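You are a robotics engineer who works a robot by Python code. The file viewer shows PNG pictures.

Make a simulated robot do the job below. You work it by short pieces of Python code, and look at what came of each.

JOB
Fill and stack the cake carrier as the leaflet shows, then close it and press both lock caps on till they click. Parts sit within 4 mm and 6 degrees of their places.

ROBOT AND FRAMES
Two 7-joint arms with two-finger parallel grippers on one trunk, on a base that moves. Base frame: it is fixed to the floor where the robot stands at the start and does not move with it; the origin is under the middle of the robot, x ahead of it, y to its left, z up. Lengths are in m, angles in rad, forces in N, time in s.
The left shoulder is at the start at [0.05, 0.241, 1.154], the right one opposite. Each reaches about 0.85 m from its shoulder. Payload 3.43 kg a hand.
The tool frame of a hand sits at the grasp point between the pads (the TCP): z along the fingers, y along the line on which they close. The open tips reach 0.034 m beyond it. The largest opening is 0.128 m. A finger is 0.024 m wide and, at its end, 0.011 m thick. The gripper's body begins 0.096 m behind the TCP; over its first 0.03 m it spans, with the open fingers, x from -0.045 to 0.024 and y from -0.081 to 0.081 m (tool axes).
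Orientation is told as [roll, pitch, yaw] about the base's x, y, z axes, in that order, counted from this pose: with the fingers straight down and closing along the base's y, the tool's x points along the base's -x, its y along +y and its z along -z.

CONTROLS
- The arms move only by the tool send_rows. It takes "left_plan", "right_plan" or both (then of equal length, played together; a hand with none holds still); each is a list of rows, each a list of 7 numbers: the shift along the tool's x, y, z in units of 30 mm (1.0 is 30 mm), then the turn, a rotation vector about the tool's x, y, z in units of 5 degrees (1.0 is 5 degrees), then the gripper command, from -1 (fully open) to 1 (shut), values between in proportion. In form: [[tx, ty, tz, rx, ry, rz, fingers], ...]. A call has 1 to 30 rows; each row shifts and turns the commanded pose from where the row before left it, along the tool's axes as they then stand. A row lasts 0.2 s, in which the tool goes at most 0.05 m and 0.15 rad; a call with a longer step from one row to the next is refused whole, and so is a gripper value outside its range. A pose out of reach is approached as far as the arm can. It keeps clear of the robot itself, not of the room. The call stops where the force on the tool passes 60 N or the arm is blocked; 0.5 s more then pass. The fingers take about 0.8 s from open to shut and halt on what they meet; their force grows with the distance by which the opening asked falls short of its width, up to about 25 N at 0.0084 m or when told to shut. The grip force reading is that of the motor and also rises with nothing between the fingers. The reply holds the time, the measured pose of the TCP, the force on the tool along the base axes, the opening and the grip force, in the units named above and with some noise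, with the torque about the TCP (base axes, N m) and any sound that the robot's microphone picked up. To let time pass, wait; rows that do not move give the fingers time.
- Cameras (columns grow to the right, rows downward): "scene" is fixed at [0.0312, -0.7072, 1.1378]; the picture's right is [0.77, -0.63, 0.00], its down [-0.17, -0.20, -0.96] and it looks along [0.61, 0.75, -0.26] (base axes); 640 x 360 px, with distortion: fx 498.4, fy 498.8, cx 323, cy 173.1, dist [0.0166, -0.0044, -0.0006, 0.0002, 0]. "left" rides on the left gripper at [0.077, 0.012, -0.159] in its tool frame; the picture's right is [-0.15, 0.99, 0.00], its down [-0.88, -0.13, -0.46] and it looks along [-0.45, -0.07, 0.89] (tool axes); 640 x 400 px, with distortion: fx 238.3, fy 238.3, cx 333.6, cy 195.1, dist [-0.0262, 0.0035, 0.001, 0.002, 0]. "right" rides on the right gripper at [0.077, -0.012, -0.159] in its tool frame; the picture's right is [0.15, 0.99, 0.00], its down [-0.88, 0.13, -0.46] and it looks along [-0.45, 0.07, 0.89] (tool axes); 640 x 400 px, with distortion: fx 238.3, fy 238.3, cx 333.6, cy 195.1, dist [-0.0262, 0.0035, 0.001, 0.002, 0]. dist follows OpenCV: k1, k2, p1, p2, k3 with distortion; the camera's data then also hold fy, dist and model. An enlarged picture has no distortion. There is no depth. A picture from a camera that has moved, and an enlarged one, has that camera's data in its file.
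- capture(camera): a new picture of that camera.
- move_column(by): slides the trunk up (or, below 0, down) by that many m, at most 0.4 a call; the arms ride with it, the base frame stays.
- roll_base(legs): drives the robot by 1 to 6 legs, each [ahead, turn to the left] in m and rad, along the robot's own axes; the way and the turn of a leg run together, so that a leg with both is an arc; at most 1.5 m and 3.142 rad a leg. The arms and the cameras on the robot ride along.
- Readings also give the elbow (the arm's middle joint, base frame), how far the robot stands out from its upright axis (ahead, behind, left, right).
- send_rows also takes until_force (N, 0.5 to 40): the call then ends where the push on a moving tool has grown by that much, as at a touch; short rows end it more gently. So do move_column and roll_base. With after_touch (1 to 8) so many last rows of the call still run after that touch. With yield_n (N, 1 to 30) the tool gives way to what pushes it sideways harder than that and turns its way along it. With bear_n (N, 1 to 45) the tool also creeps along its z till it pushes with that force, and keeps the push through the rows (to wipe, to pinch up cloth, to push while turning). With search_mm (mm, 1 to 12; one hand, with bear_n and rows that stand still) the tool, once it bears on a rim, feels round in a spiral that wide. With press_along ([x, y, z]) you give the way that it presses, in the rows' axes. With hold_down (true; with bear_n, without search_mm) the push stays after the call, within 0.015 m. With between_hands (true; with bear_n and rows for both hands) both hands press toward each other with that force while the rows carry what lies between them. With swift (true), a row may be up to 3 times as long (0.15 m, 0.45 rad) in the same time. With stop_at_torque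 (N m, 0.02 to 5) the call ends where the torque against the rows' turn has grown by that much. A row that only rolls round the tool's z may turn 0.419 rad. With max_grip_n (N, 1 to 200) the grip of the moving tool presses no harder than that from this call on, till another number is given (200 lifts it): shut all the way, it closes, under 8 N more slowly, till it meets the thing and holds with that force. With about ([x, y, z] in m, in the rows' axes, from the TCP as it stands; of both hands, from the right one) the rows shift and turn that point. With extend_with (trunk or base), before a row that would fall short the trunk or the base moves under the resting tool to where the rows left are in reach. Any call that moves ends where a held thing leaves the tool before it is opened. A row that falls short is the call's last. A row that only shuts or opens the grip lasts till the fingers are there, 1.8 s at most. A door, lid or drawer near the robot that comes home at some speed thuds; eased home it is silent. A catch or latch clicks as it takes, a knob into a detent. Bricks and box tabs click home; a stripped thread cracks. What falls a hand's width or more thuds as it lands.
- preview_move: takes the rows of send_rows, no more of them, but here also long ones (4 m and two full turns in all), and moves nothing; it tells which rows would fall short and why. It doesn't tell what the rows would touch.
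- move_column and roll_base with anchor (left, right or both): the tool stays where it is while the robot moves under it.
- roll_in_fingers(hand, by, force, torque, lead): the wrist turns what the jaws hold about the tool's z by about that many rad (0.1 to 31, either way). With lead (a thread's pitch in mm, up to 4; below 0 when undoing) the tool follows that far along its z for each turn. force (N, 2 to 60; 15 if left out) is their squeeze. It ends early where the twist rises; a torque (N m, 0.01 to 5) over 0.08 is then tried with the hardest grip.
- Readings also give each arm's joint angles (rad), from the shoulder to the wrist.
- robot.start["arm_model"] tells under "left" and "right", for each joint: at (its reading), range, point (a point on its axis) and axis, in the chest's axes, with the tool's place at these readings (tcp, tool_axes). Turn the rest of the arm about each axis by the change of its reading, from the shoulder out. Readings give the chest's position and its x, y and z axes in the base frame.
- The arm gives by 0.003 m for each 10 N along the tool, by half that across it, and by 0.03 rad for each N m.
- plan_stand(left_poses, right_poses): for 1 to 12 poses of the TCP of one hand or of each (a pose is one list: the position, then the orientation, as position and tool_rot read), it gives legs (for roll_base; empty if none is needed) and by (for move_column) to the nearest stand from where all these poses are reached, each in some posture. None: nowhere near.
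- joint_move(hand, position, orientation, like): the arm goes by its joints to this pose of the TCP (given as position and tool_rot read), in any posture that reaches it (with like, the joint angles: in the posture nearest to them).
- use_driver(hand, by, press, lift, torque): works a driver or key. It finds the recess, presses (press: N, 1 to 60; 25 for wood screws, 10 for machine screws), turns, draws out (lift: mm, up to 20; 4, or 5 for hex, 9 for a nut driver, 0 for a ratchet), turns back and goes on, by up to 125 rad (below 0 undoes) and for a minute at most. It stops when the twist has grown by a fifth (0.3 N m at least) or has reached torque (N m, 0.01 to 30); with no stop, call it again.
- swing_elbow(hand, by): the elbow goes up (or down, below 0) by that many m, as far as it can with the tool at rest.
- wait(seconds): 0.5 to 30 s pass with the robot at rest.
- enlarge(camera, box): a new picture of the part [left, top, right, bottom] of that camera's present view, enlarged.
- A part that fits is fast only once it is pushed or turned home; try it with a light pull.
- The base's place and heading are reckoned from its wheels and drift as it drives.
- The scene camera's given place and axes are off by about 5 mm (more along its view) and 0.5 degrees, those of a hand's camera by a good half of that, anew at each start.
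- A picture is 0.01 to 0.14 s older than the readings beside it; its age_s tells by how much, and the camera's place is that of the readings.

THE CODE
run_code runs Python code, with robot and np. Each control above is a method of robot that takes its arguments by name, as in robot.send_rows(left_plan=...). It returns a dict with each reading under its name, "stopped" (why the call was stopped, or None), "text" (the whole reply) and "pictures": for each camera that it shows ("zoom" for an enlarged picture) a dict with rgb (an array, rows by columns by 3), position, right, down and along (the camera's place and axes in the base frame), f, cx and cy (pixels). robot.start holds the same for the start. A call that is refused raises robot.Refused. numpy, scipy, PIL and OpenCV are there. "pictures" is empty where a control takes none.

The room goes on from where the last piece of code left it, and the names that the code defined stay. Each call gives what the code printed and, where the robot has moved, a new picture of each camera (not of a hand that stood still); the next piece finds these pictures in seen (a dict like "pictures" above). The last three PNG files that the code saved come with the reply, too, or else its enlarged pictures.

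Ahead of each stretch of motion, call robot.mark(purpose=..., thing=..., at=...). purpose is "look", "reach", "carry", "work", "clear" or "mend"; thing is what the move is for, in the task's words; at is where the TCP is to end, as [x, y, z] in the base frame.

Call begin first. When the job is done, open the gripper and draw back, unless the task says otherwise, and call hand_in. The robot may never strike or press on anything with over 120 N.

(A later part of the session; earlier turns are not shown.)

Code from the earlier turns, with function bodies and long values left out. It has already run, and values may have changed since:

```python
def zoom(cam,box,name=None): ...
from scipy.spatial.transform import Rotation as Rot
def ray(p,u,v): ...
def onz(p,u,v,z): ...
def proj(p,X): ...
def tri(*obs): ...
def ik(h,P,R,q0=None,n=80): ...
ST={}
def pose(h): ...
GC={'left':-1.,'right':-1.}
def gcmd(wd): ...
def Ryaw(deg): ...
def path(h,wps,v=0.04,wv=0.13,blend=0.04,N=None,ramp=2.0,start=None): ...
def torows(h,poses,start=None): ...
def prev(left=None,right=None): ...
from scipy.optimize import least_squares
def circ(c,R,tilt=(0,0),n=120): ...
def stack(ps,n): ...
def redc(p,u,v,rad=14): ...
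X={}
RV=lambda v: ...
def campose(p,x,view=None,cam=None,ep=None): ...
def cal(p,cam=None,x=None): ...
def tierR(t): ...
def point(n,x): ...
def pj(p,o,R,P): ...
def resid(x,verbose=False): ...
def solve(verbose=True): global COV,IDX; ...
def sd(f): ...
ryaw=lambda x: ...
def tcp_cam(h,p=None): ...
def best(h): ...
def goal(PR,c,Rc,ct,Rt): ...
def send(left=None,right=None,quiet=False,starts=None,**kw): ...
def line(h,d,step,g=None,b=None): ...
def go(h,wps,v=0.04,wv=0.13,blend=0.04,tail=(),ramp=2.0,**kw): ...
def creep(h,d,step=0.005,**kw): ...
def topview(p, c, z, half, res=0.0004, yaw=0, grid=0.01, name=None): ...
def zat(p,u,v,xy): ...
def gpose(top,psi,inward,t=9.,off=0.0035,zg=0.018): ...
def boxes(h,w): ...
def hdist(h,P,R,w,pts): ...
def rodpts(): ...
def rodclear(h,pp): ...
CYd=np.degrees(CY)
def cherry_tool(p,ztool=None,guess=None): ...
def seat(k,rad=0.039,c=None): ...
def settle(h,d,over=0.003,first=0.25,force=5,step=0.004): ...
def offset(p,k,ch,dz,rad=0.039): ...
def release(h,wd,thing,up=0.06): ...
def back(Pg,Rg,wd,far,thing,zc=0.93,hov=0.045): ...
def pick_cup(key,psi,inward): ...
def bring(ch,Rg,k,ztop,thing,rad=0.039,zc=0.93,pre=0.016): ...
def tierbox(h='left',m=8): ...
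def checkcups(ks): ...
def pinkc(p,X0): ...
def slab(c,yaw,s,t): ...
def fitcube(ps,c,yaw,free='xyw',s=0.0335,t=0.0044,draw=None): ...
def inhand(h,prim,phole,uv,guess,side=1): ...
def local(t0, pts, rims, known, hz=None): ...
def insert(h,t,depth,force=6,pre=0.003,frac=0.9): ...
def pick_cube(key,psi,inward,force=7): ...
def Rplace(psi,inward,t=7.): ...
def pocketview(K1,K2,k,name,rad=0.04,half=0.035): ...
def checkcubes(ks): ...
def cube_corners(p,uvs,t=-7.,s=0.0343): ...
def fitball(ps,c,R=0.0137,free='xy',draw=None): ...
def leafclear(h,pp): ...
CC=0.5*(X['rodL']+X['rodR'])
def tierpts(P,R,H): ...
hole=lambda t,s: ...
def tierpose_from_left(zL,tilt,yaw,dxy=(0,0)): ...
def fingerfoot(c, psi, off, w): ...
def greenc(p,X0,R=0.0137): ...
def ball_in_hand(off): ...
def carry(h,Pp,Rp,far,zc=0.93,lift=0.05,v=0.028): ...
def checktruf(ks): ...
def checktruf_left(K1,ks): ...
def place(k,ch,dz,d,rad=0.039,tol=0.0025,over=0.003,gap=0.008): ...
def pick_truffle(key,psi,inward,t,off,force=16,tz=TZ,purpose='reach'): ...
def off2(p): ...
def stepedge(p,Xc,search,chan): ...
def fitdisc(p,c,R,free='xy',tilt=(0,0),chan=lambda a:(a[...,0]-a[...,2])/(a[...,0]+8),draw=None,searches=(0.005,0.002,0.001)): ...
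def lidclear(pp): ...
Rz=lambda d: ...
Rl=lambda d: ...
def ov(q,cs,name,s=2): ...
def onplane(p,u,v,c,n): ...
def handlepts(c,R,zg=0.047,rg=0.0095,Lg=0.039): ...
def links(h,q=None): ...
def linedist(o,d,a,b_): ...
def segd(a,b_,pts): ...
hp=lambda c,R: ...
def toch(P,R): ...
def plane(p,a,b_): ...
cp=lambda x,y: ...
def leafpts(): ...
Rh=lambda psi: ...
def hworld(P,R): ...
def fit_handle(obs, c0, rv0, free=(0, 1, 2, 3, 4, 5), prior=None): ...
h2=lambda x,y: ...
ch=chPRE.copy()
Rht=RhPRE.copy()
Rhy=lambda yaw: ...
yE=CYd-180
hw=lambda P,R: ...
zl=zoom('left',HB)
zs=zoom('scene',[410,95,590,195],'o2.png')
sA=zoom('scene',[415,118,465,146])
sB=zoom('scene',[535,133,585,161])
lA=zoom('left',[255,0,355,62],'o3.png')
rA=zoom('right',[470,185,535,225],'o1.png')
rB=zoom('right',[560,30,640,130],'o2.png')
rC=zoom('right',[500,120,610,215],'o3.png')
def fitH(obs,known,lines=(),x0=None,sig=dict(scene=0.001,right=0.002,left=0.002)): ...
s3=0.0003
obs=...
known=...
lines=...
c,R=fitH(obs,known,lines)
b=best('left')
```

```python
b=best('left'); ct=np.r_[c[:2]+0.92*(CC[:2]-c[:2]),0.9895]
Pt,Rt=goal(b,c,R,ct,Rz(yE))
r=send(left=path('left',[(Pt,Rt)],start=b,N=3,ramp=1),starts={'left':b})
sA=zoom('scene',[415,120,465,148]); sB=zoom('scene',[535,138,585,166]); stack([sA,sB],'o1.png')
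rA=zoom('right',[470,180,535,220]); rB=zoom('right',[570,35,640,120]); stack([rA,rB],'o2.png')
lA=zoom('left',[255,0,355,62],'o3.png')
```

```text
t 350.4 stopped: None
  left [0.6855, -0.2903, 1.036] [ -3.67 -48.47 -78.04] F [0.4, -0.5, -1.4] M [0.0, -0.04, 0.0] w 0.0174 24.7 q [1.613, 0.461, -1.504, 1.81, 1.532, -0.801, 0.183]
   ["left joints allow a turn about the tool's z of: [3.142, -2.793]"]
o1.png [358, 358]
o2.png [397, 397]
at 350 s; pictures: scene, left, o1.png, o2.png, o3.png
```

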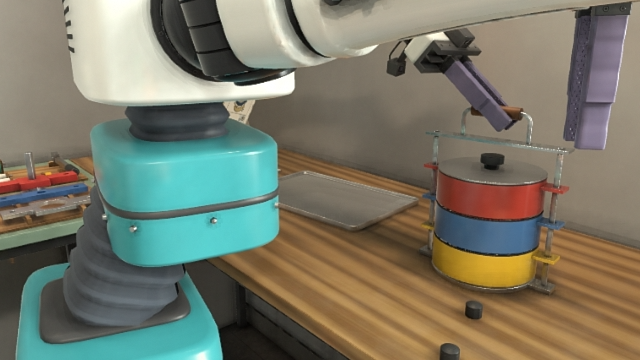

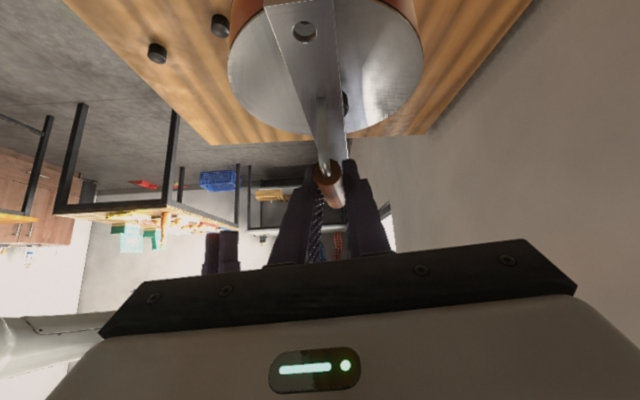

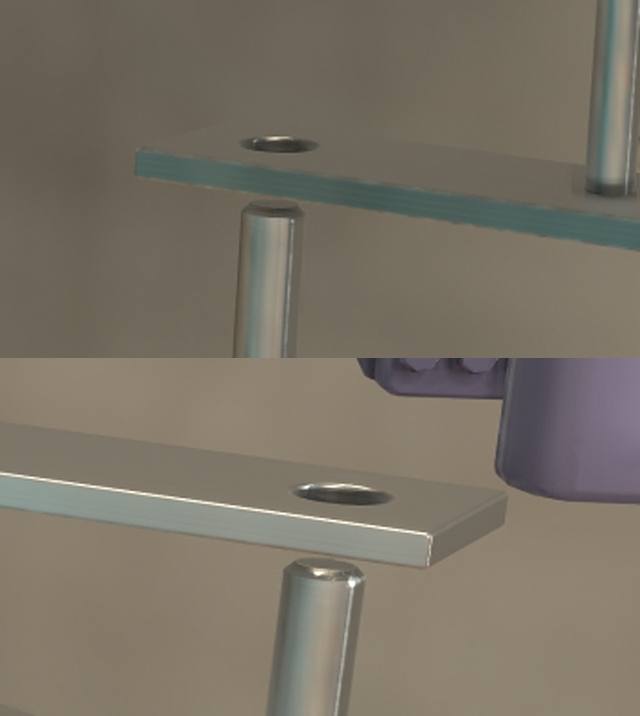

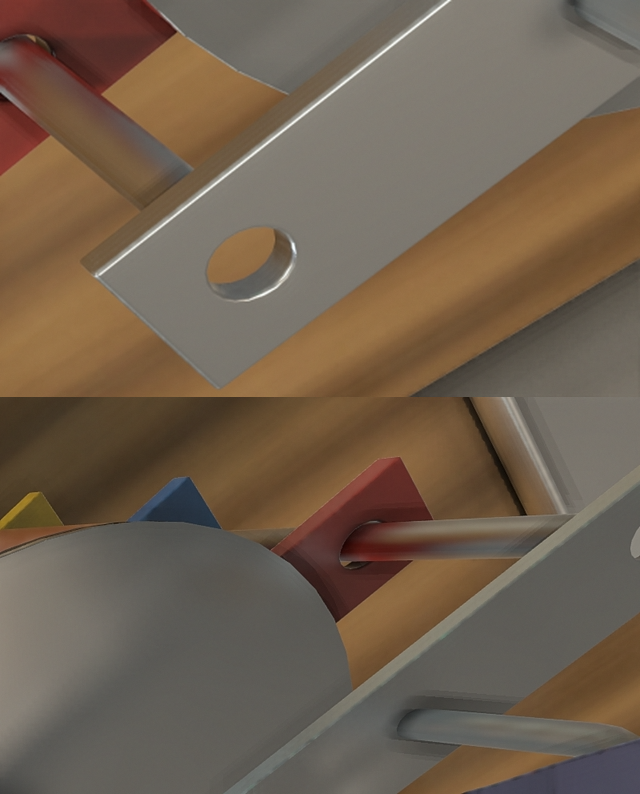

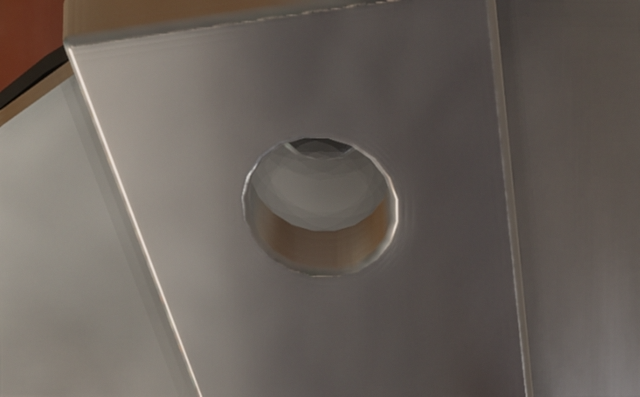

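```python
def rodobs(p,cam,k,u,v):
    q=cal(p,cam); o,d=ray(q,u,v); t=((X[k]-o)[:2]@d[:2])/(d[:2]@d[:2]); return (p,cam,np.r_[X[k][:2],(o+t*d)[2]],u,v,0.0004)
obs=[(sA,'scene',(0,-0.095,0),279,144,s3),(sA,'scene',(0.013,-0.108,0),135,150,.0005),(sB,'scene',(0,0.095,0),343.5,136,s3),(sB,'scene',(0.013,0.108,0),429,176,.0005),(sB,'scene',(-0.013,0.108,0),506,134,.0005),
     (rA,'right',(0,0.095,0),251.5,264,s3),(rA,'right',(0.013,0.108,0),96,275,.0005),(rA,'right',(-0.013,0.108,0),221,388,.0005),(rB,'right',(0,-0.05,0),413,723-397,.001),
     (lA,'left',(0,-0.095,0),321,206,s3),(lA,'left',(0.013,-0.108,0),68,45,.0005)]
known=[(sA,'scene',X['rodL'],272,206,s3),(sB,'scene',X['rodR'],325,208,s3),rodobs(rA,'right','rodR',167,189),rodobs(rB,'right','rodL',500,537.5-397),(lA,'left',X['rodL'],318,108,0.0007)]
lines=[(rA,'right',(0.013,0,0),450,0,.0004),(rA,'right',(-0.013,0,0),640,80,.0004),(rB,'right',(-0.013,0,0),640,611-397,.0005),(rB,'right',(-0.013,0,0),400,396,.0005)]
c,R=fitH(obs,known,lines)
print(proj(cal(rA,'right'),np.array([X['rodR']])),proj(cal(lA,'left'),np.array([X['rodL']])))
```

```text
res/sig [0.8 1.1 0.4 0.8 1.1 0.4 0.3 0.9 0.2 0.3 0.6 0.1 0.4 0.8 0.5 0.7] [ 0.3  0.3 -0.9  0.1] {'scene': array([-0.8, -0.5, -0.2]), 'right': array([ 0.5, -0.9,  0.1]), 'left': array([-0.2,  0.8, -0. ])}
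centre [ 0.6863 -0.2943  0.99  ] tilt/yaw err [-0.1198  0.169   0.1432] 
rod-hole L [-0.2026  0.2001 -7.7295] R [-0.6584  0.402  -7.8164]
[[209.4464 232.566 ]] [[310.9124 103.5119]]
at 350 s; pictures: none, as the robot has not moved
```

```python
r=settle('left',[-0.0003,0.0002,-0.0225],over=0.003,first=0.12,force=5,step=0.004)
zs=zoom('scene',[410,110,590,200],'o1.png'); zr=zoom('right',[440,30,640,240],'o2.png'); lA=zoom('left',[255,0,355,62],'o3.png')
```

```text
t 352.5 stopped: stopped in row 7 (left hand): the force on the tool changed by as much as was asked; the commanded pose now lies on the row's line, as far along as the tool got
  left [0.6849, -0.2906, 1.0161] [ -3.78 -48.47 -78.04] F [-1.3, 0.0, 0.5] M [-0.08, 0.11, -0.23] w 0.017 25.3 q [1.573, 0.463, -1.522, 1.812, 1.491, -0.775, 0.185]
   ["left joints allow a turn about the tool's z of: [3.142, -2.793]", "stopped in row 7 (left hand): the force on the tool changed by as much as was asked; the commanded pose now lies on the row's line, as far along as the tool got"]
moved [-0.0009 -0.0005 -0.0202] asked [-0.0003  0.0002 -0.0225]
at 352 s; pictures: scene, left, o1.png, o2.png, o3.png
```

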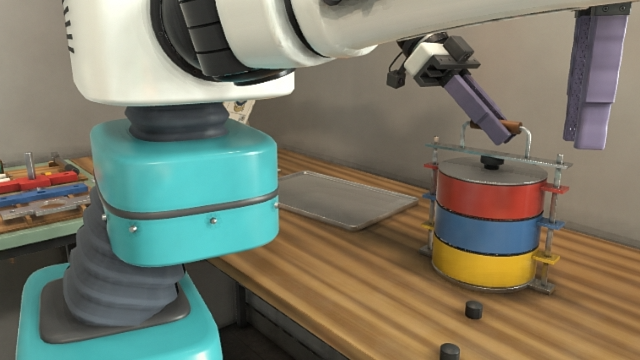

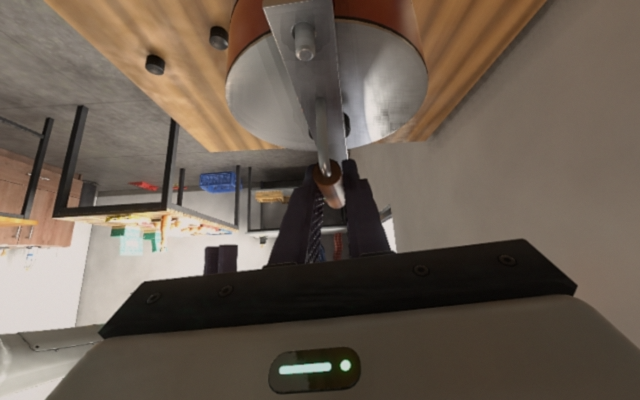

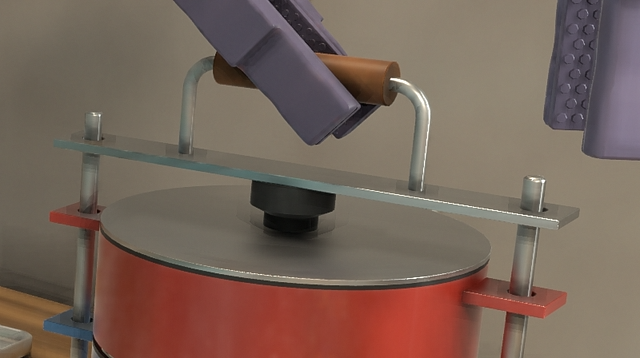

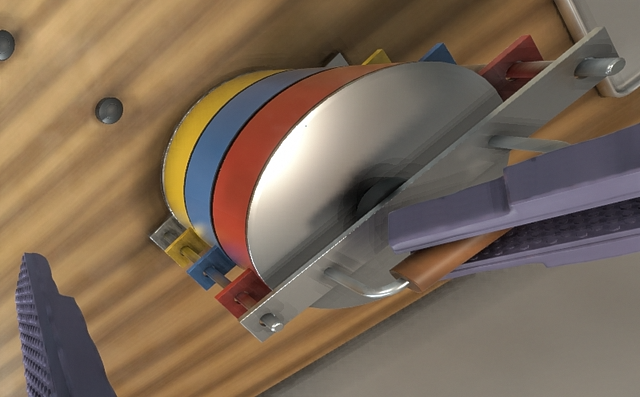

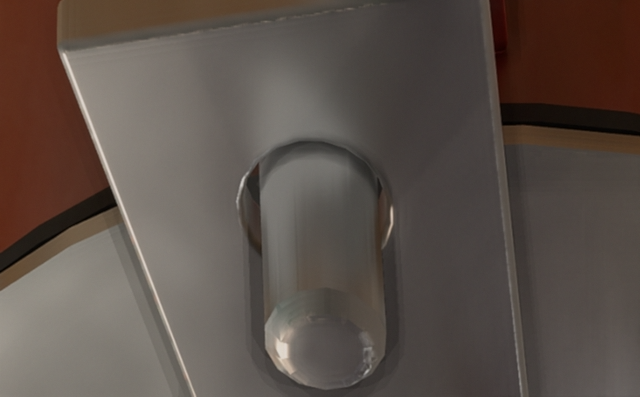

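```python
sA=zoom('scene',[415,130,465,158]); sB=zoom('scene',[535,150,585,178]); sC=zoom('scene',[467,148,517,176]); stack([sA,sB,sC],'o1.png')
for n in ['cap1','cap2']: print(n,X[n])
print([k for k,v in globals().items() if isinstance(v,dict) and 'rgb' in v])
```

```text
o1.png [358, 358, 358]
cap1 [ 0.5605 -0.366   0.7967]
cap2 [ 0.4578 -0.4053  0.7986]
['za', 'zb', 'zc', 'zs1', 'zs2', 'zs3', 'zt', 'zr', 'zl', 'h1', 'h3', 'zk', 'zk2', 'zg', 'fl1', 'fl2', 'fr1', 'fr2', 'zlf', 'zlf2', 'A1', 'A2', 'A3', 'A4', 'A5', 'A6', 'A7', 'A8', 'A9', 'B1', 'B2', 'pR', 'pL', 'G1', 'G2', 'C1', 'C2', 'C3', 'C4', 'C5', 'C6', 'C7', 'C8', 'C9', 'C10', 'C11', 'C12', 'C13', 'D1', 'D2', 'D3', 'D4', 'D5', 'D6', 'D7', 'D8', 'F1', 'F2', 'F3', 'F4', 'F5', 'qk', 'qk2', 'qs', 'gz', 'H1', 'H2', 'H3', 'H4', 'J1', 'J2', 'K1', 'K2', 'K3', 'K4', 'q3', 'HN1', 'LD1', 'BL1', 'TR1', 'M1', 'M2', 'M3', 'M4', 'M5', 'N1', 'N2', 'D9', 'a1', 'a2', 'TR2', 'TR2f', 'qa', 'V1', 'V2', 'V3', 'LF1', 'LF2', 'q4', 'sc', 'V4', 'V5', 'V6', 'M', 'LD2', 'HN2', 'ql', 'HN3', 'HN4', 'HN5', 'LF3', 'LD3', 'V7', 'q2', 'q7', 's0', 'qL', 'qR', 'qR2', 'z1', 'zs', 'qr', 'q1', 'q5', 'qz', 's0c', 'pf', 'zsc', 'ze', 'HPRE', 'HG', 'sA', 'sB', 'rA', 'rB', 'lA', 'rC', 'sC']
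at 352 s; pictures: o1.png
```

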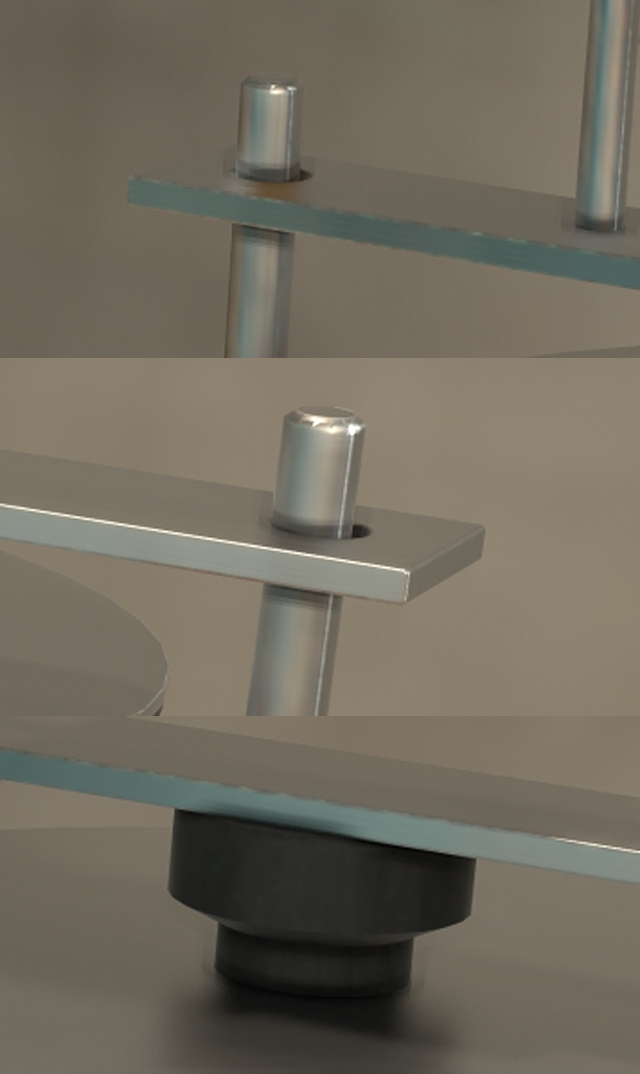

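```python
cS1=zoom('scene',[448,295,498,323]); cS2=zoom('scene',[425,332,475,360]); stack([cS1,cS2],'o1.png')
cR1=zoom('right',[375,68,425,100]); cR2=zoom('right',[315,33,365,65]); stack([cR1,cR2],'o2.png')
b=best('left'); g1=gcmd(0.04)
PLp=np.array([0.625,0.0,1.07]); RLp=Rplace(-80,True,40)
wps=[(b[0]+[0,0.015,0.055],b[1],g1),(PLp,RLp,-1)]
GC_old=GC['left']; GC['left']=g1; ppL=[(b[0],b[1],g1)]*2+path('left',wps,v=0.035,blend=0.04,start=b); GC['left']=GC_old
prev(left=ppL)
HP=hp(np.r_[CC[:2],0.970],Rz(yE)); 
print([round(hdist('left',p,R,(1-g)*0.064,HP).min(),3) for p,R,g in ppL])
pl_=cal(robot.capture(camera='left')['pictures']['left'],'left'); 
def simcam(h,p,P,R):
    Pc,Rc=tcp_cam(h); D=R@Rc.T; q=dict(p); q.pop('_R',None)
    q.update(position=P+D@(p['position']-Pc),right=D@p['right'],down=D@p['down'],along=D@p['along']); return q
qq=simcam('left',pl_,PLp,RLp); print(qq['position'],proj(qq,np.array([X['rodL'],X['rodR'],X['rodL']+[0,0,0.02],X['rodR']+[0,0,0.02],np.r_[CC[:2],1.01]])))
```

```text
o1.png [358, 358]
o2.png [397, 397]
14 rows: every row is in reach
[np.float64(0.013), np.float64(0.013), np.float64(0.013), np.float64(0.026), np.float64(0.028), np.float64(0.034), np.float64(0.057), np.float64(0.071), np.float64(0.084), np.float64(0.106), np.float64(0.13), np.float64(0.156), np.float64(0.178), np.float64(0.185)]
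[0.6089 0.1596 1.1414] [[348.2611 191.5515]
 [351.0384 223.1403]
 [349.7583 202.6598]
 [352.1119 231.2533]
 [351.6486 223.3103]]
at 352 s; pictures: scene, o1.png, o2.png
```

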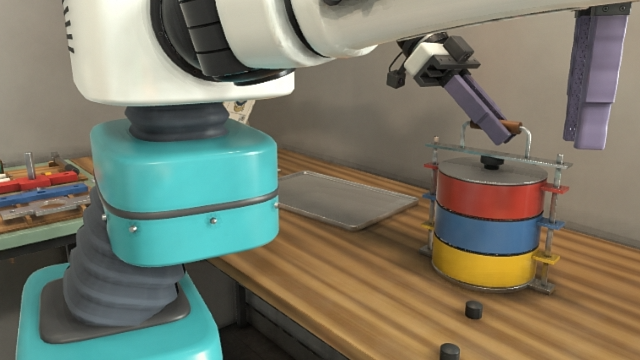

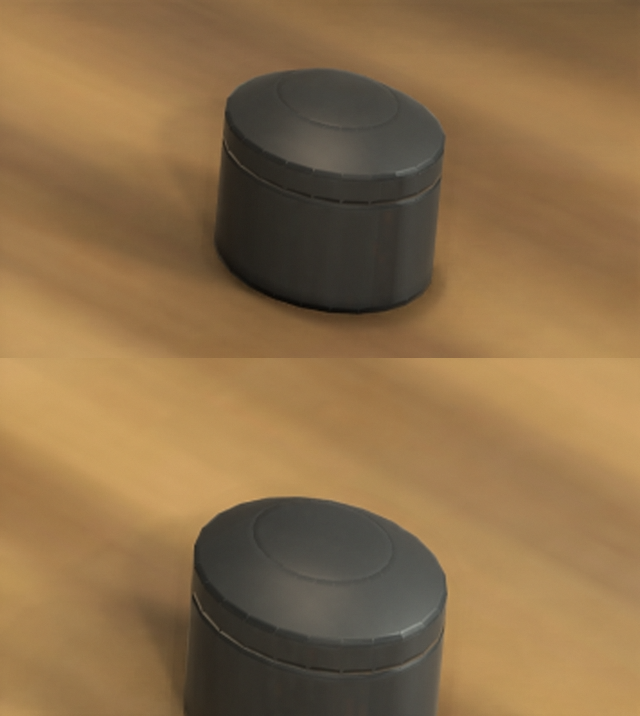

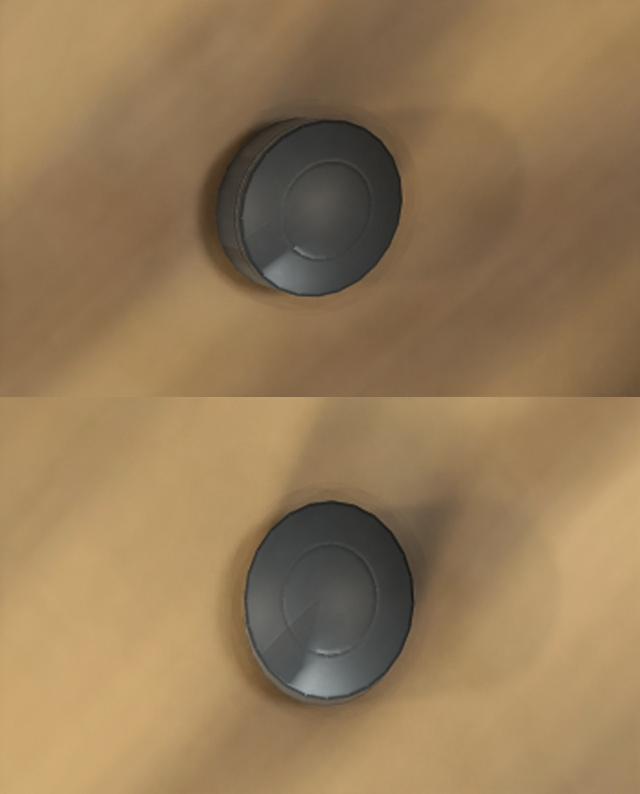

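```python
b=best('left'); g1=gcmd(0.04)
PLp=np.array([0.755,-0.005,1.06]); RLp=Rplace(-98,True,38)
wps=[(b[0]+[-0.001,0.012,0.06],b[1],g1),(PLp,RLp,-1)]
GC['left']=g1; ppL=[(b[0],b[1],g1)]*2+path('left',wps,v=0.035,blend=0.03,start=b)
print([float(round(hdist('left',p,R,(1-g)*0.064,HP).min(),3)) for p,R,g in ppL])
rp=prev(left=ppL)
if 'every row' in rp['text']:
    robot.mark(purpose='clear',thing='handle bar',at=list(map(float,PLp)))
    r=send(left=ppL,starts={'left':b})
    zs=zoom('scene',[410,110,590,200],'o1.png'); zr=zoom('right',[440,30,640,240],'o2.png'); zl=zoom('left',[270,150,400,240],'o3.png')
```

```text
[0.013, 0.013, 0.012, 0.024, 0.036, 0.026, 0.045, 0.067, 0.074, 0.094, 0.116, 0.143, 0.166, 0.174]
14 rows: every row is in reach
t 356.0 stopped: None
  left [0.7562, -0.0029, 1.06] [  0.29 -38.04 -97.98] F [-0.1, 0.7, 0.0] M [-0.04, -0.03, 0.02] w 0.126 0.0 q [1.592, 1.005, -1.311, 1.6, 2.107, -1.421, -0.885]
   ["left joints allow a turn about the tool's z of: [2.094, -4.014]"]
at 356 s; pictures: scene, left, o1.png, o2.png, o3.png
```

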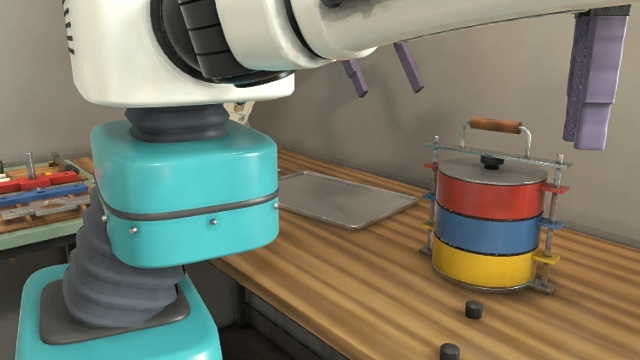

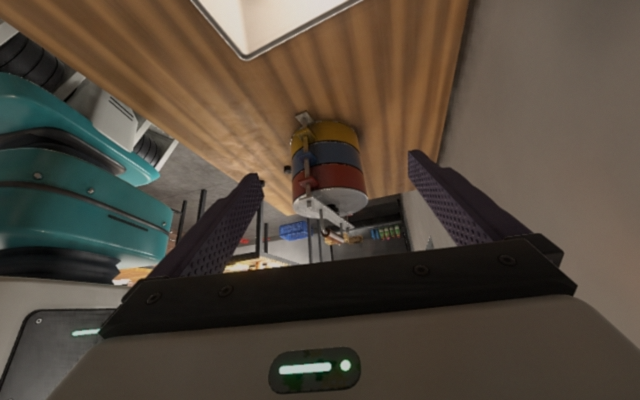

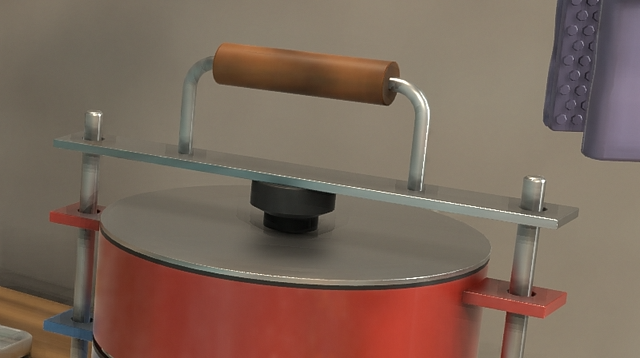

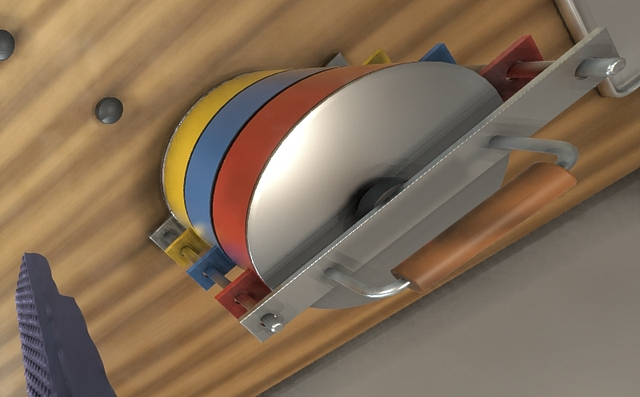

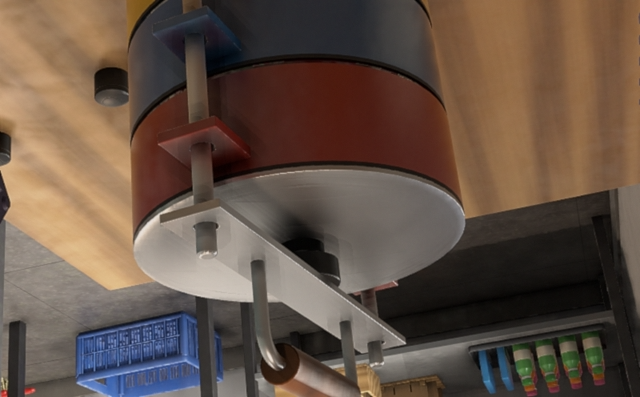

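```python
qS1,qS2,qR1,qR2=cal(cS1,'scene'),cal(cS2,'scene'),cal(cR1,'right'),cal(cR2,'right')
t1=tri((qS1,337,99),(qR1,328,209)); t2=tri((qS2,323,540-358),(qR2,330,600-397)); print(t1,t2)
def cappts(c,R=np.eye(3),r=0.011,H=0.0145,top=0.0175):
    return np.vstack([circ((0,0,0),r,n=36),circ((0,0,H),r,n=36),circ((0,0,top),0.0058,n=18)])@R.T+c
def fitcap(q,u,v,z): return onz(q,u,v,z)
for z in(0.796,0.797,0.798): print(z,onz(qS1,337,99,z),onz(qR1,328,209,z),onz(qS2,323,182,z),onz(qR2,330,203,z))
K1b=np.r_[t1[0][:2],t1[0][2]-0.0175]; K2b=np.r_[t2[0][:2],t2[0][2]-0.0175]
ov(qS1,[(cappts(K1b),(0,255,0))],'o1.png'); ov(qR1,[(cappts(K1b),(0,255,0))],'o2.png')
print(ST['right_joint angles'],ST["right joints allow a turn about the tool's z of"],best('right')[0])
qr0=np.array(ST['right_joint angles'])
for K in(K1b,K2b):
  for psi in(-50,):
    for t,inw in((0,True),(8,False),(8,True)):
        R=Rplace(psi,inw,t); P=K+[0,0,0.004]-R[:,2]*0.034; q=qr0.copy()
        P0,R0=pose('right')
        for s in np.linspace(0.2,1,5): q,err=ik('right',*toch(P0+(P-P0)*s,R),q0=q)
        print(np.round(K,4),psi,t,inw,np.round(q,2),round(err,4))
```

```text
(array([ 0.5595, -0.3662,  0.7994]), [0.0006, 0.0006]) (array([ 0.4561, -0.4065,  0.8002]), [0.0004, 0.0004])
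0.796 [ 0.565  -0.3634  0.796 ] [ 0.5599 -0.3651  0.796 ] [ 0.4615 -0.4033  0.796 ] [ 0.4557 -0.4059  0.796 ]
0.797 [ 0.5634 -0.3644  0.797 ] [ 0.5597 -0.3653  0.797 ] [ 0.4602 -0.4041  0.797 ] [ 0.4558 -0.4059  0.797 ]
0.798 [ 0.5619 -0.3653  0.798 ] [ 0.5595 -0.3654  0.798 ] [ 0.459 -0.405  0.798] [ 0.4558 -0.406   0.798 ]
[1.84, 1.208, -1.354, 2.042, -1.26, 1.937, -1.555] [4.538, -1.396] [ 0.5306 -0.4878  1.0694]
[ 0.5595 -0.3662  0.7819] -50 0 True [ 1.37  0.88 -1.69  2.12 -1.82  1.41 -1.19] 0.0
[ 0.5595 -0.3662  0.7819] -50 8 False [ 1.4   0.91 -1.71  2.02 -1.65  1.34 -0.47] 0.0
[ 0.5595 -0.3662  0.7819] -50 8 True [ 1.43  0.82 -1.79  2.2  -1.97  1.45  0.74] 0.0001
[ 0.4561 -0.4065  0.7827] -50 0 True [ 1.44  1.21 -1.87  2.46 -1.94  1.35  1.47] 0.0001
[ 0.4561 -0.4065  0.7827] -50 8 False [ 1.93  0.56 -2.54  2.48 -2.2   1.01 -2.97] 0.1335
[ 0.4561 -0.4065  0.7827] -50 8 True [ 1.99  0.87 -2.54  2.48 -2.02  1.08 -2.72] 0.0144
at 356 s; pictures: o1.png, o2.png
```

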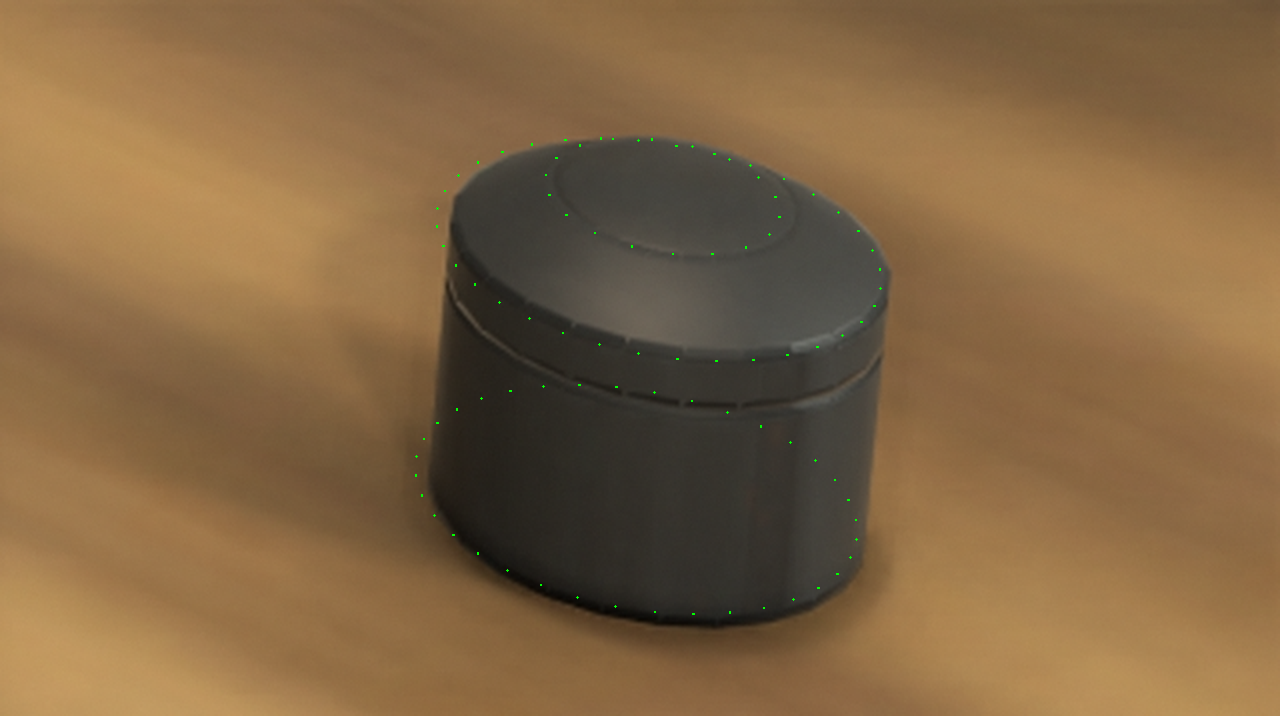

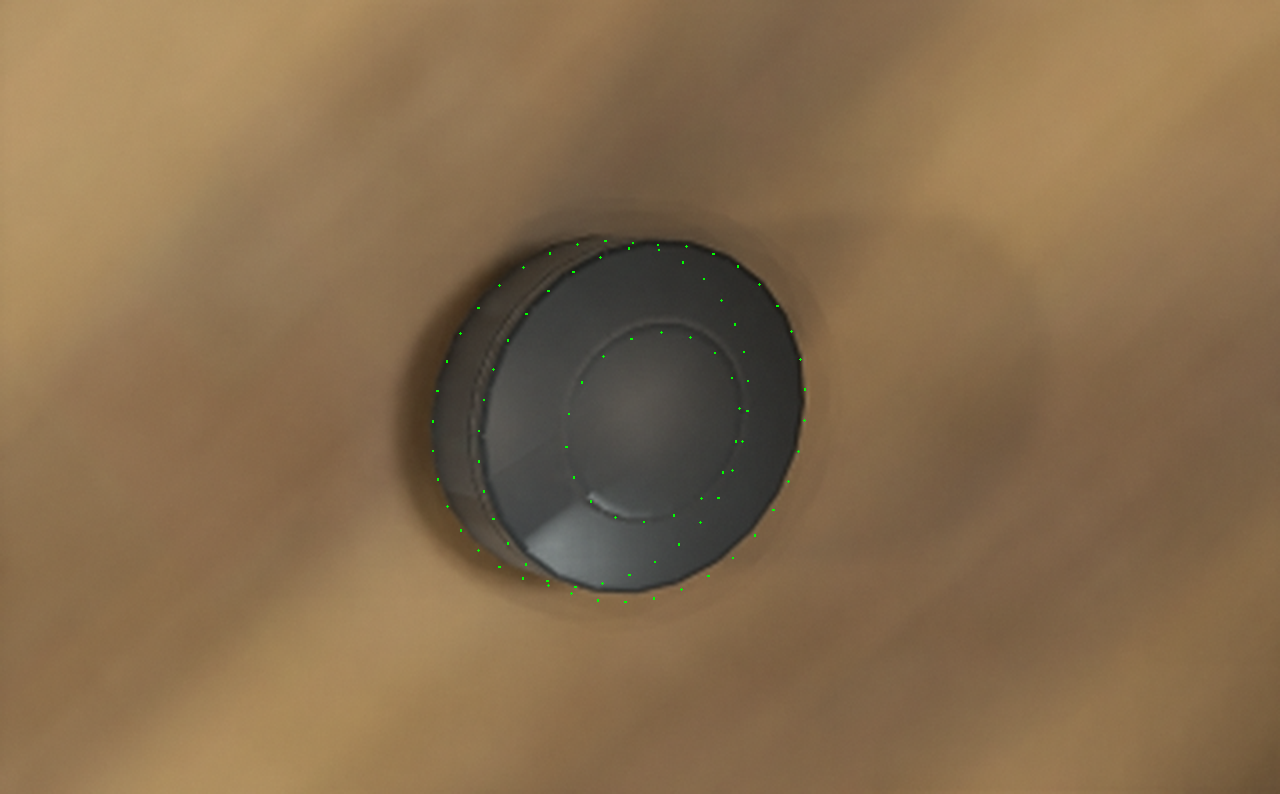

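```python
K1b=np.array([0.5597,-0.3664,0.781]); K2b=np.array([0.456,-0.4063,0.781])
Rc_=Rz(CYd); C0=np.r_[CC[:2],0]
CARR=np.vstack([circ(np.r_[CC[:2],z],0.0785,n=60) for z in np.linspace(0.79,0.946,20)]+[circ(np.r_[CC[:2],0.946],r_,n=40) for r_ in(0.02,0.04,0.06)]+[rodpts(),hp(np.r_[CC[:2],0.970],Rz(yE))]
   +[np.array([[sx*0.013,sy*y,z] for sx in(-1,1) for sy in(-1,1) for y in(0.08,0.095,0.11) for z in(0.785,0.83,0.88,0.935)])@Rc_.T+C0]
   +[np.array([[0,sy*0.052,z] for sy in(-1,1) for z in np.linspace(0.97,1.01,8)]+[[0,y,1.019] for y in np.linspace(-0.045,0.045,12)])@Rc_.T+C0])
def carclear(h,pp): return [float(round(hdist(h,p,R,(1-g)*0.064 if g<0.99 else 0.022,CARR).min(),3)) for p,R,g in pp]
P1=K1b+[0,0,0.0035+0.0337]
for psi in(-20,-10,0,10,20,30,40): print(psi,[float(round(hdist('right',P1+[0,0,dz],Ryaw(psi),0.04,CARR).min(),3)) for dz in(0,0.03,0.06,0.1)])
b=best('right'); R1=Ryaw(15); gK=gcmd(0.04)
wps=[((0.545,-0.39,0.92),Ryaw(8),gK),(P1+[0,0,0.028],R1,gK)]
ppK=path('right',wps,v=0.035,wv=0.13,blend=0.04,start=b); print(len(ppK),carclear('right',ppK))
wc=[(P1+[-0.003,0,0.05],R1),((0.56,-0.33,0.98),Ryaw(0)),((0.61,-0.235,1.04),Ryaw(-30)),(X['rodL']+[0,0,0.055],Ryaw(-45))]
ppc=path('right',wc,v=0.035,start=(P1,R1)); ppc=[(p,R,1.0) for p,R,g in ppc]; print(carclear('right',ppc))
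prev(right=ppK+[(P1,R1,gK)]+ppc[1::2]+[ppc[-1]])
```

```text
-20 [0.018, 0.018, 0.035, 0.053]
-10 [0.016, 0.016, 0.034, 0.048]
0 [0.017, 0.017, 0.035, 0.042]
10 [0.011, 0.013, 0.031, 0.036]
20 [0.002, 0.004, 0.028, 0.032]
30 [0.0, 0.0, 0.028, 0.029]
40 [0.0, 0.0, 0.028, 0.028]
16 [0.164, 0.155, 0.143, 0.132, 0.123, 0.115, 0.11, 0.106, 0.104, 0.098, 0.088, 0.075, 0.062, 0.036, 0.012, 0.007]
[0.005, 0.009, 0.036, 0.034, 0.032, 0.023, 0.02, 0.032, 0.046, 0.036, 0.019, 0.019, 0.021]
24 rows: right hand would fall short: row 23, 24 (row 23: the arm is stretched; short by 0.011 m and 0.035 rad; no clear posture reaches the last pose from here; it does with the base 0.1 m ahead and 0.0 to the left; it does with the tool turned by [0.0, -0.262, 0.0] rad about the base axes; with extend_with the robot looks for a place from which the rows are in reach)
at 356 s; pictures: scene
```

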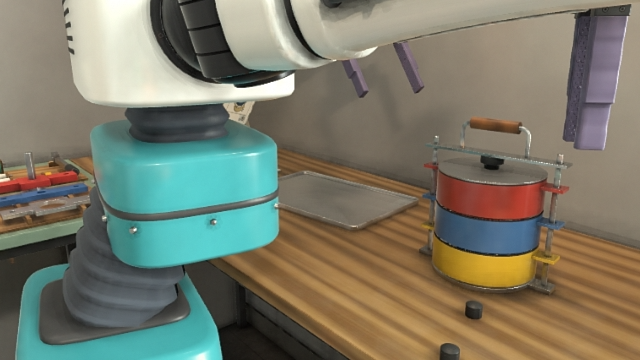

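```python
def pv(h,pp):
    r=robot.preview_move(**{h+'_plan':torows(h,pp)}); return r['text'][:260]
def capgrip(K,R,tip=0.0035):
    # TCP so that the cap's wall centre lies on the pads' mid-plane and the lowest finger corner is tip above its base
    s=abs(R[2,0]); cz=abs(R[2,2]); m=K+[0,0,0.010]
    d=(0.010-tip-0.012*s)/cz   # distance from m to the finger end, along the tool's z
    return m-R[:,2]*(0.0337-d)
b=best('right')
for nm,K,rod in(('cap1',K1b,'rodL'),('cap1',K1b,'rodR'),('cap2',K2b,'rodR'),('cap2',K2b,'rodL')):
  for psi,t,inw,psi2 in((-5,0,True,-5),(-5,0,True,-45),(-5,6,True,-5),(-5,6,True,20)):
    R=Rplace(psi,inw,t); P=capgrip(K,R); Rr=Rplace(psi2,inw,t); Pr=X[rod]+[0,0,0.008]+Rr@R.T@(P-K)
    mid=np.array([0.58,-0.36 if rod=='rodR' else -0.3,0.99])
    pp=path('right',[((0.545,-0.40,0.92),R),(P+[0.01 if nm=='cap2' else 0,0,0.03],R),(P,R),(P+[0.01 if nm=='cap2' else 0,0,0.03],R),(mid,R),(Pr+[0,0,0.005],Rr),(Pr,Rr)],v=0.04,start=b,blend=0.001,N=28,ramp=0.5)
    print(nm,rod,psi,t,psi2,'clear',round(hdist('right',P,R,0.04,CARR).min(),3),pv('right',pp))
```

```text
cap1 rodL -5 0 -5 clear 0.016 right hand would fall short: row 28 (row 28: joint 7 at its end (1 is at the shoulder); short by 0.022 m and 0.0 rad; no clear posture reaches the last pose from here; it does with the base 0.1 m ahead and 0.0 to the left; it does with the tool turned by [-0.0
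cap1 rodL -5 0 -45 clear 0.016 right hand would fall short: row 28 (row 28: the arm is stretched; short by 0.016 m and 0.087 rad; no clear posture reaches the last pose from here; it does with the base 0.1 m ahead and 0.0 to the left; it does with the tool turned by [0.0, -0.262, 0.0] rad a
cap1 rodL -5 6 -5 clear 0.028 right hand would fall short: row 28 (row 28: joint 7 at its end (1 is at the shoulder); short by 0.004 m and 0.0 rad; another posture of the arm reaches the last pose; with extend_with the robot looks for a place from which the rows are in reach)
cap1 rodL -5 6 20 clear 0.028 right hand would fall short: row 27, 28 (row 27: joint 7 at its end (1 is at the shoulder); short by 0.022 m and 0.07 rad; another posture of the arm reaches the last pose; with extend_with the robot looks for a place from which the rows are in reach)
cap1 rodR -5 0 -5 clear 0.016 every row is in reach
cap1 rodR -5 0 -45 clear 0.016 every row is in reach
cap1 rodR -5 6 -5 clear 0.028 every row is in reach
cap1 rodR -5 6 20 clear 0.028 right hand would fall short: row 27, 28 (row 27: joint 7 at its end (1 is at the shoulder); short by 0.012 m and 0.035 rad; another posture of the arm reaches the last pose; with extend_with the robot looks for a place from which the rows are in reach)
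cap2 rodR -5 0 -5 clear 0.127 every row is in reach
cap2 rodR -5 0 -45 clear 0.127 every row is in reach
cap2 rodR -5 6 -5 clear 0.138 every row is in reach
cap2 rodR -5 6 20 clear 0.138 right hand would fall short: row 27, 28 (row 27: joint 7 at its end (1 is at the shoulder); short by 0.009 m and 0.035 rad; another posture of the arm reaches the last pose; with extend_with the robot looks for a place from which the rows are in reach)
cap2 rodL -5 0 -5 clear 0.127 right hand would fall short: row 28 (row 28: joint 7 at its end (1 is at the shoulder); short by 0.022 m and 0.0 rad; no clear posture reaches the last pose from here; it does with the base 0.1 m ahead and 0.0 to the left; it does with the tool turned by [-0.0
cap2 rodL -5 0 -45 clear 0.127 right hand would fall short: row 28 (row 28: the arm is stretched; short by 0.016 m and 0.087 rad; no clear posture reaches the last pose from here; it does with the base 0.1 m ahead and 0.0 to the left; it does with the tool turned by [0.0, -0.262, 0.0] rad a
cap2 rodL -5 6 -5 clear 0.138 right hand would fall short: row 28 (row 28: joint 7 at its end (1 is at the shoulder); short by 0.005 m and 0.0 rad; another posture of the arm reaches the last pose; with extend_with the robot looks for a place from which the rows are in reach)
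cap2 rodL -5 6 20 clear 0.138 right hand would fall short: row 27, 28 (row 27: joint 7 at its end (1 is at the shoulder); short by 0.019 m and 0.052 rad; another posture of the arm reaches the last pose; with extend_with the robot looks for a place from which the rows are in reach)
at 356 s; pictures: scene
```

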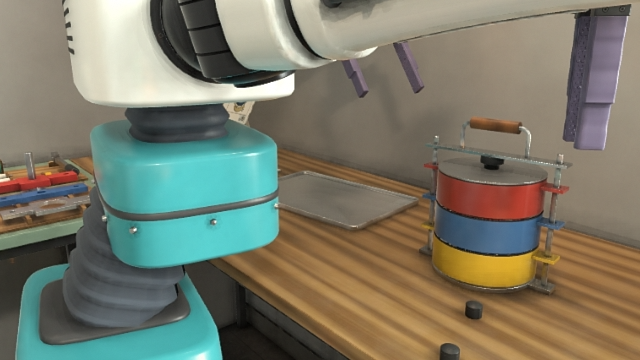

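```python
bl=best('left')
def pv2(ppr,ppl):
    r=robot.preview_move(right_plan=torows('right',ppr),left_plan=torows('left',ppl+[ppl[-1]]*(len(ppr)-len(ppl)))); return r['text'][:420]
for psi,t,psi2 in((-5,0,-5),(-5,0,-45),(-5,0,-81),(-5,8,-45),(-5,8,-81),(-5,10,-20)):
    R=Rplace(psi,True,t); P=capgrip(K1b,R); Rr=Rplace(psi2,True,t); Pr=X['rodL']+[0,0,0.008]+Rr@R.T@(P-K1b)
    pp=path('right',[((0.545,-0.40,0.92),R),(P+[0,0,0.03],R),(P,R),(P+[0,0,0.03],R),((0.58,-0.3,0.99),R),(Pr+[0,0,0.005],Rr),(Pr,Rr)],v=0.04,start=b,blend=0.001,N=27,ramp=0.5)+[(Pr-[0,0,0.024],Rr,GC['right'])]
    q=np.array(ST['right_joint angles'])
    for p,R_,g in pp: q,err=ik('right',*toch(p,R_),q0=q)
    print(psi,t,psi2,np.round(q,2),'\n  still:',pv('right',pp),'\n  left away:',pv2(pp,[(bl[0]+[0,0.03*i,0],bl[1],-1) for i in range(1,5)]))
```

```text
-5 0 -5 [ 1.83  0.23 -1.63  1.54 -1.32  1.58 -2.96] 
  still: right hand would fall short: row 27, 28 (row 27: joint 7 at its end (1 is at the shoulder); short by 0.024 m and 0.0 rad; no clear posture reaches the last pose from here; it does with the base 0.1 m ahead and 0.0 to the left; it does with the tool turned by [ 
  left away: right hand would fall short: row 27, 28 (row 27: joint 7 at its end (1 is at the shoulder); short by 0.022 m and 0.0 rad; no clear posture reaches the last pose from here; it does with the base 0.1 m ahead and 0.0 to the left; it does with the tool turned by [-0.017, -0.262, 0.0] rad about the base axes; with extend_with the robot looks for a place from which the rows are in reach)
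-5 0 -45 [ 2.07  0.18 -1.94  1.54 -1.05  1.35 -2.36] 
  still: right hand would fall short: row 27, 28 (row 27: the arm is stretched; short by 0.018 m and 0.087 rad; no clear posture reaches the last pose from here; it does with the base 0.1 m ahead and 0.0 to the left; it does with the tool turned by [0.0, -0.262, 0.0] r 
  left away: right hand would fall short: row 27, 28 (row 27: the arm is stretched; short by 0.016 m and 0.087 rad; no clear posture reaches the last pose from here; it does with the base 0.1 m ahead and 0.0 to the left; it does with the tool turned by [0.0, -0.262, 0.0] rad about the base axes; with extend_with the robot looks for a place from which the rows are in reach)
-5 0 -81 [ 2.1   0.17 -1.98  1.54 -1.01  1.32 -1.75] 
  still: right hand would fall short: row 26, 27, 28 (row 26: joint 4 at its end (1 is at the shoulder); short by 0.005 m and 0.035 rad; no clear posture reaches the last pose from here; it does with the base 0.1 m ahead and 0.0 to the left; it does with the tool turne 
  left away: right hand would fall short: row 26, 27, 28 (row 26: the arm is stretched; short by 0.005 m and 0.035 rad; no clear posture reaches the last pose from here; it does with the base 0.1 m ahead and 0.0 to the left; it does with the tool turned by [0.035, -0.262, 0.0] rad about the base axes; with extend_with the robot looks for a place from which the rows are in reach)
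-5 8 -45 [ 2.21  0.09 -2.05  1.61 -1.04  1.25 -2.29] 
  still: right hand would fall short: row 27, 28 (row 27: the arm is stretched; short by 0.018 m and 0.087 rad; no clear posture reaches the last pose from here; it does with the base 0.1 m ahead and 0.0 to the left; it does with the tool turned by [0.0, -0.262, 0.035] 
  left away: right hand would fall short: row 27, 28 (row 27: the arm is stretched; short by 0.017 m and 0.087 rad; no clear posture reaches the last pose from here; it does with the base 0.1 m ahead and 0.0 to the left; it does with the tool turned by [0.0, -0.262, 0.035] rad about the base axes; with extend_with the robot looks for a place from which the rows are in reach)
-5 8 -81 [ 2.19  0.03 -2.07  1.5  -0.97  1.34 -1.73] 
  still: right hand would fall short: row 25, 26, 27, 28 (row 25: joint 4 at its end (1 is at the shoulder); short by 0.006 m and 0.035 rad; no clear posture reaches the last pose from here; it does with the base 0.1 m ahead and 0.0 to the left; it does with the tool t 
  left away: right hand would fall short: row 25, 26, 27, 28 (row 25: the arm is stretched; short by 0.005 m and 0.035 rad; no clear posture reaches the last pose from here; it does with the base 0.1 m ahead and 0.0 to the left; it does with the tool turned by [0.087, -0.524, 0.035] rad about the base axes; with extend_with the robot looks for a place from which the rows are in reach)
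-5 10 -20 [ 1.97  0.23 -1.76  1.7  -1.37  1.44 -2.57] 
  still: every row is in reach 
  left away: every row is in reach
at 356 s; pictures: scene
```

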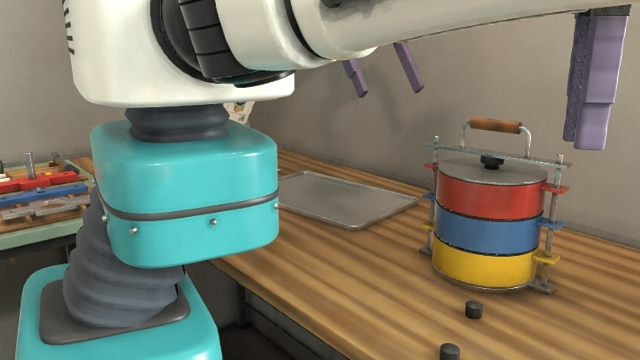

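```python
for t in(10,14,18):
  for psi2 in(-5,-15,-25,-35,-50):
    R=Rplace(-5,True,t); P=capgrip(K1b,R,0.0025); Rr=Rplace(psi2,True,t); Pr=X['rodL']+[0,0,0.008]+Rr@R.T@(P-K1b); g=GC['right']
    pp=path('right',[((0.54,-0.40,0.92),R),(P+[0,0,0.03],R),(P,R),(P+[0,0,0.03],R),((0.58,-0.3,0.99),R),(Pr+[0,0,0.005],Rr),(Pr,Rr)],v=0.04,start=b,blend=0.001,N=24,ramp=0.5)+[(Pr-[0,0,0.024],Rr,g)]+[(Pr+np.array([0.008,0.008,0])*k,Rr,g) for k in range(1,6)]
    print(t,psi2,pv('right',pp)[:150])
```

```text
10 -5 right hand would fall short: row 26, 27, 28, 29, 30 (row 26: joint 7 at its end (1 is at the shoulder); short by 0.006 m and 0.0 rad; no clear posture
10 -15 right hand would fall short: row 26, 27, 28, 29, 30 (row 26: the arm is stretched; short by 0.015 m and 0.0 rad; no clear posture reaches the last pos
10 -25 right hand would fall short: row 24, 26, 27, 28, 29, 30 (row 24: the arm is stretched; short by 0.005 m and 0.017 rad; no clear posture reaches the la
10 -35 right hand would fall short: row 24, 25, 26, 27, 28, 29, 30 (row 24: the arm is stretched; short by 0.013 m and 0.052 rad; no clear posture reaches th
10 -50 right hand would fall short: row 24, 25, 26, 27, 28, 29, 30 (row 24: the arm is stretched; short by 0.021 m and 0.122 rad; no clear posture reaches th
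14 -5 right hand would fall short: row 27, 28, 29, 30 (row 27: joint 7 at its end (1 is at the shoulder); short by 0.006 m and 0.0 rad; no clear posture rea
14 -15 right hand would fall short: row 27, 28, 29, 30 (row 27: joint 4 at its end (1 is at the shoulder); short by 0.014 m and 0.0 rad; no clear posture rea
14 -25 right hand would fall short: row 26, 27, 28, 29, 30 (row 26: joint 4 at its end (1 is at the shoulder); short by 0.018 m and 0.0 rad; no clear posture
14 -35 right hand would fall short: row 24, 25, 26, 27, 28, 29, 30 (row 24: the arm is stretched; short by 0.011 m and 0.035 rad; no clear posture reaches th
14 -50 right hand would fall short: row 24, 25, 26, 27, 28, 29, 30 (row 24: the arm is stretched; short by 0.022 m and 0.122 rad; no clear posture reaches th
18 -5 right hand would fall short: row 28, 29, 30 (row 28: joint 7 at its end (1 is at the shoulder); short by 0.004 m and 0.0 rad; no clear posture reaches
18 -15 right hand would fall short: row 27, 28, 29, 30 (row 27: the arm is stretched; short by 0.007 m and 0.0 rad; no clear posture reaches the last pose fr
18 -25 right hand would fall short: row 26, 27, 28, 29, 30 (row 26: the arm is stretched; short by 0.014 m and 0.0 rad; no clear posture reaches the last pos
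18 -35 right hand would fall short: row 24, 25, 26, 27, 28, 29, 30 (row 24: the arm is stretched; short by 0.01 m and 0.035 rad; no clear posture reaches the
18 -50 right hand would fall short: row 23, 24, 25, 26, 27, 28, 29, 30 (row 23: the arm is stretched; short by 0.004 m and 0.017 rad; no clear posture reache
at 356 s; pictures: scene
```

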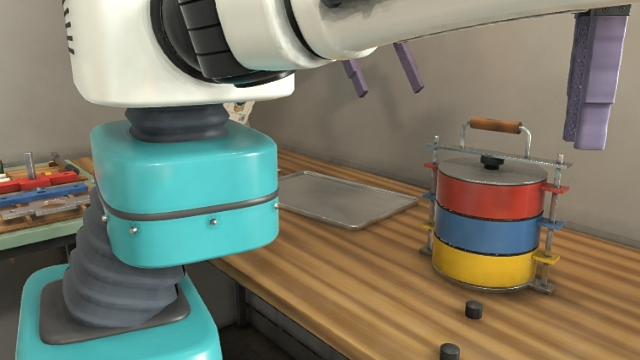

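```python
def fullclear(P,R):
    L=(CARR-P)@R; lo=np.array([-0.045,-0.081,-0.126]); hi=np.array([0.024,0.081,-0.096]); return np.linalg.norm(np.maximum(0,np.maximum(lo-L,L-hi)),axis=1).min()
for t in(0,5,8,10):
    print(t,[(psi,float(round(hdist('right',capgrip(K1b,Rplace(psi,True,t),0.003),Rplace(psi,True,t),0.04,CARR).min(),3)),float(round(fullclear(capgrip(K1b,Rplace(psi,True,t),0.003),Rplace(psi,True,t)),3))) for psi in(-20,-10,0,10,20)])
print(tri((qS1,337,99),(qR1,328,209)))
zf=zoom('left',[60,230,620,400],'o1.png')
```

```text
0 [(-20, 0.018, 0.02), (-10, 0.016, 0.014), (0, 0.017, 0.004), (10, 0.011, 0.0), (20, 0.002, 0.0)]
5 [(-20, 0.025, 0.026), (-10, 0.025, 0.02), (0, 0.027, 0.009), (10, 0.019, 0.0), (20, 0.011, 0.0)]
8 [(-20, 0.029, 0.029), (-10, 0.03, 0.023), (0, 0.033, 0.014), (10, 0.025, 0.004), (20, 0.018, 0.0)]
10 [(-20, 0.032, 0.032), (-10, 0.034, 0.026), (0, 0.038, 0.016), (10, 0.029, 0.007), (20, 0.023, 0.001)]
(array([ 0.5595, -0.3662,  0.7994]), [0.0006, 0.0006])
at 356 s; pictures: o1.png
```

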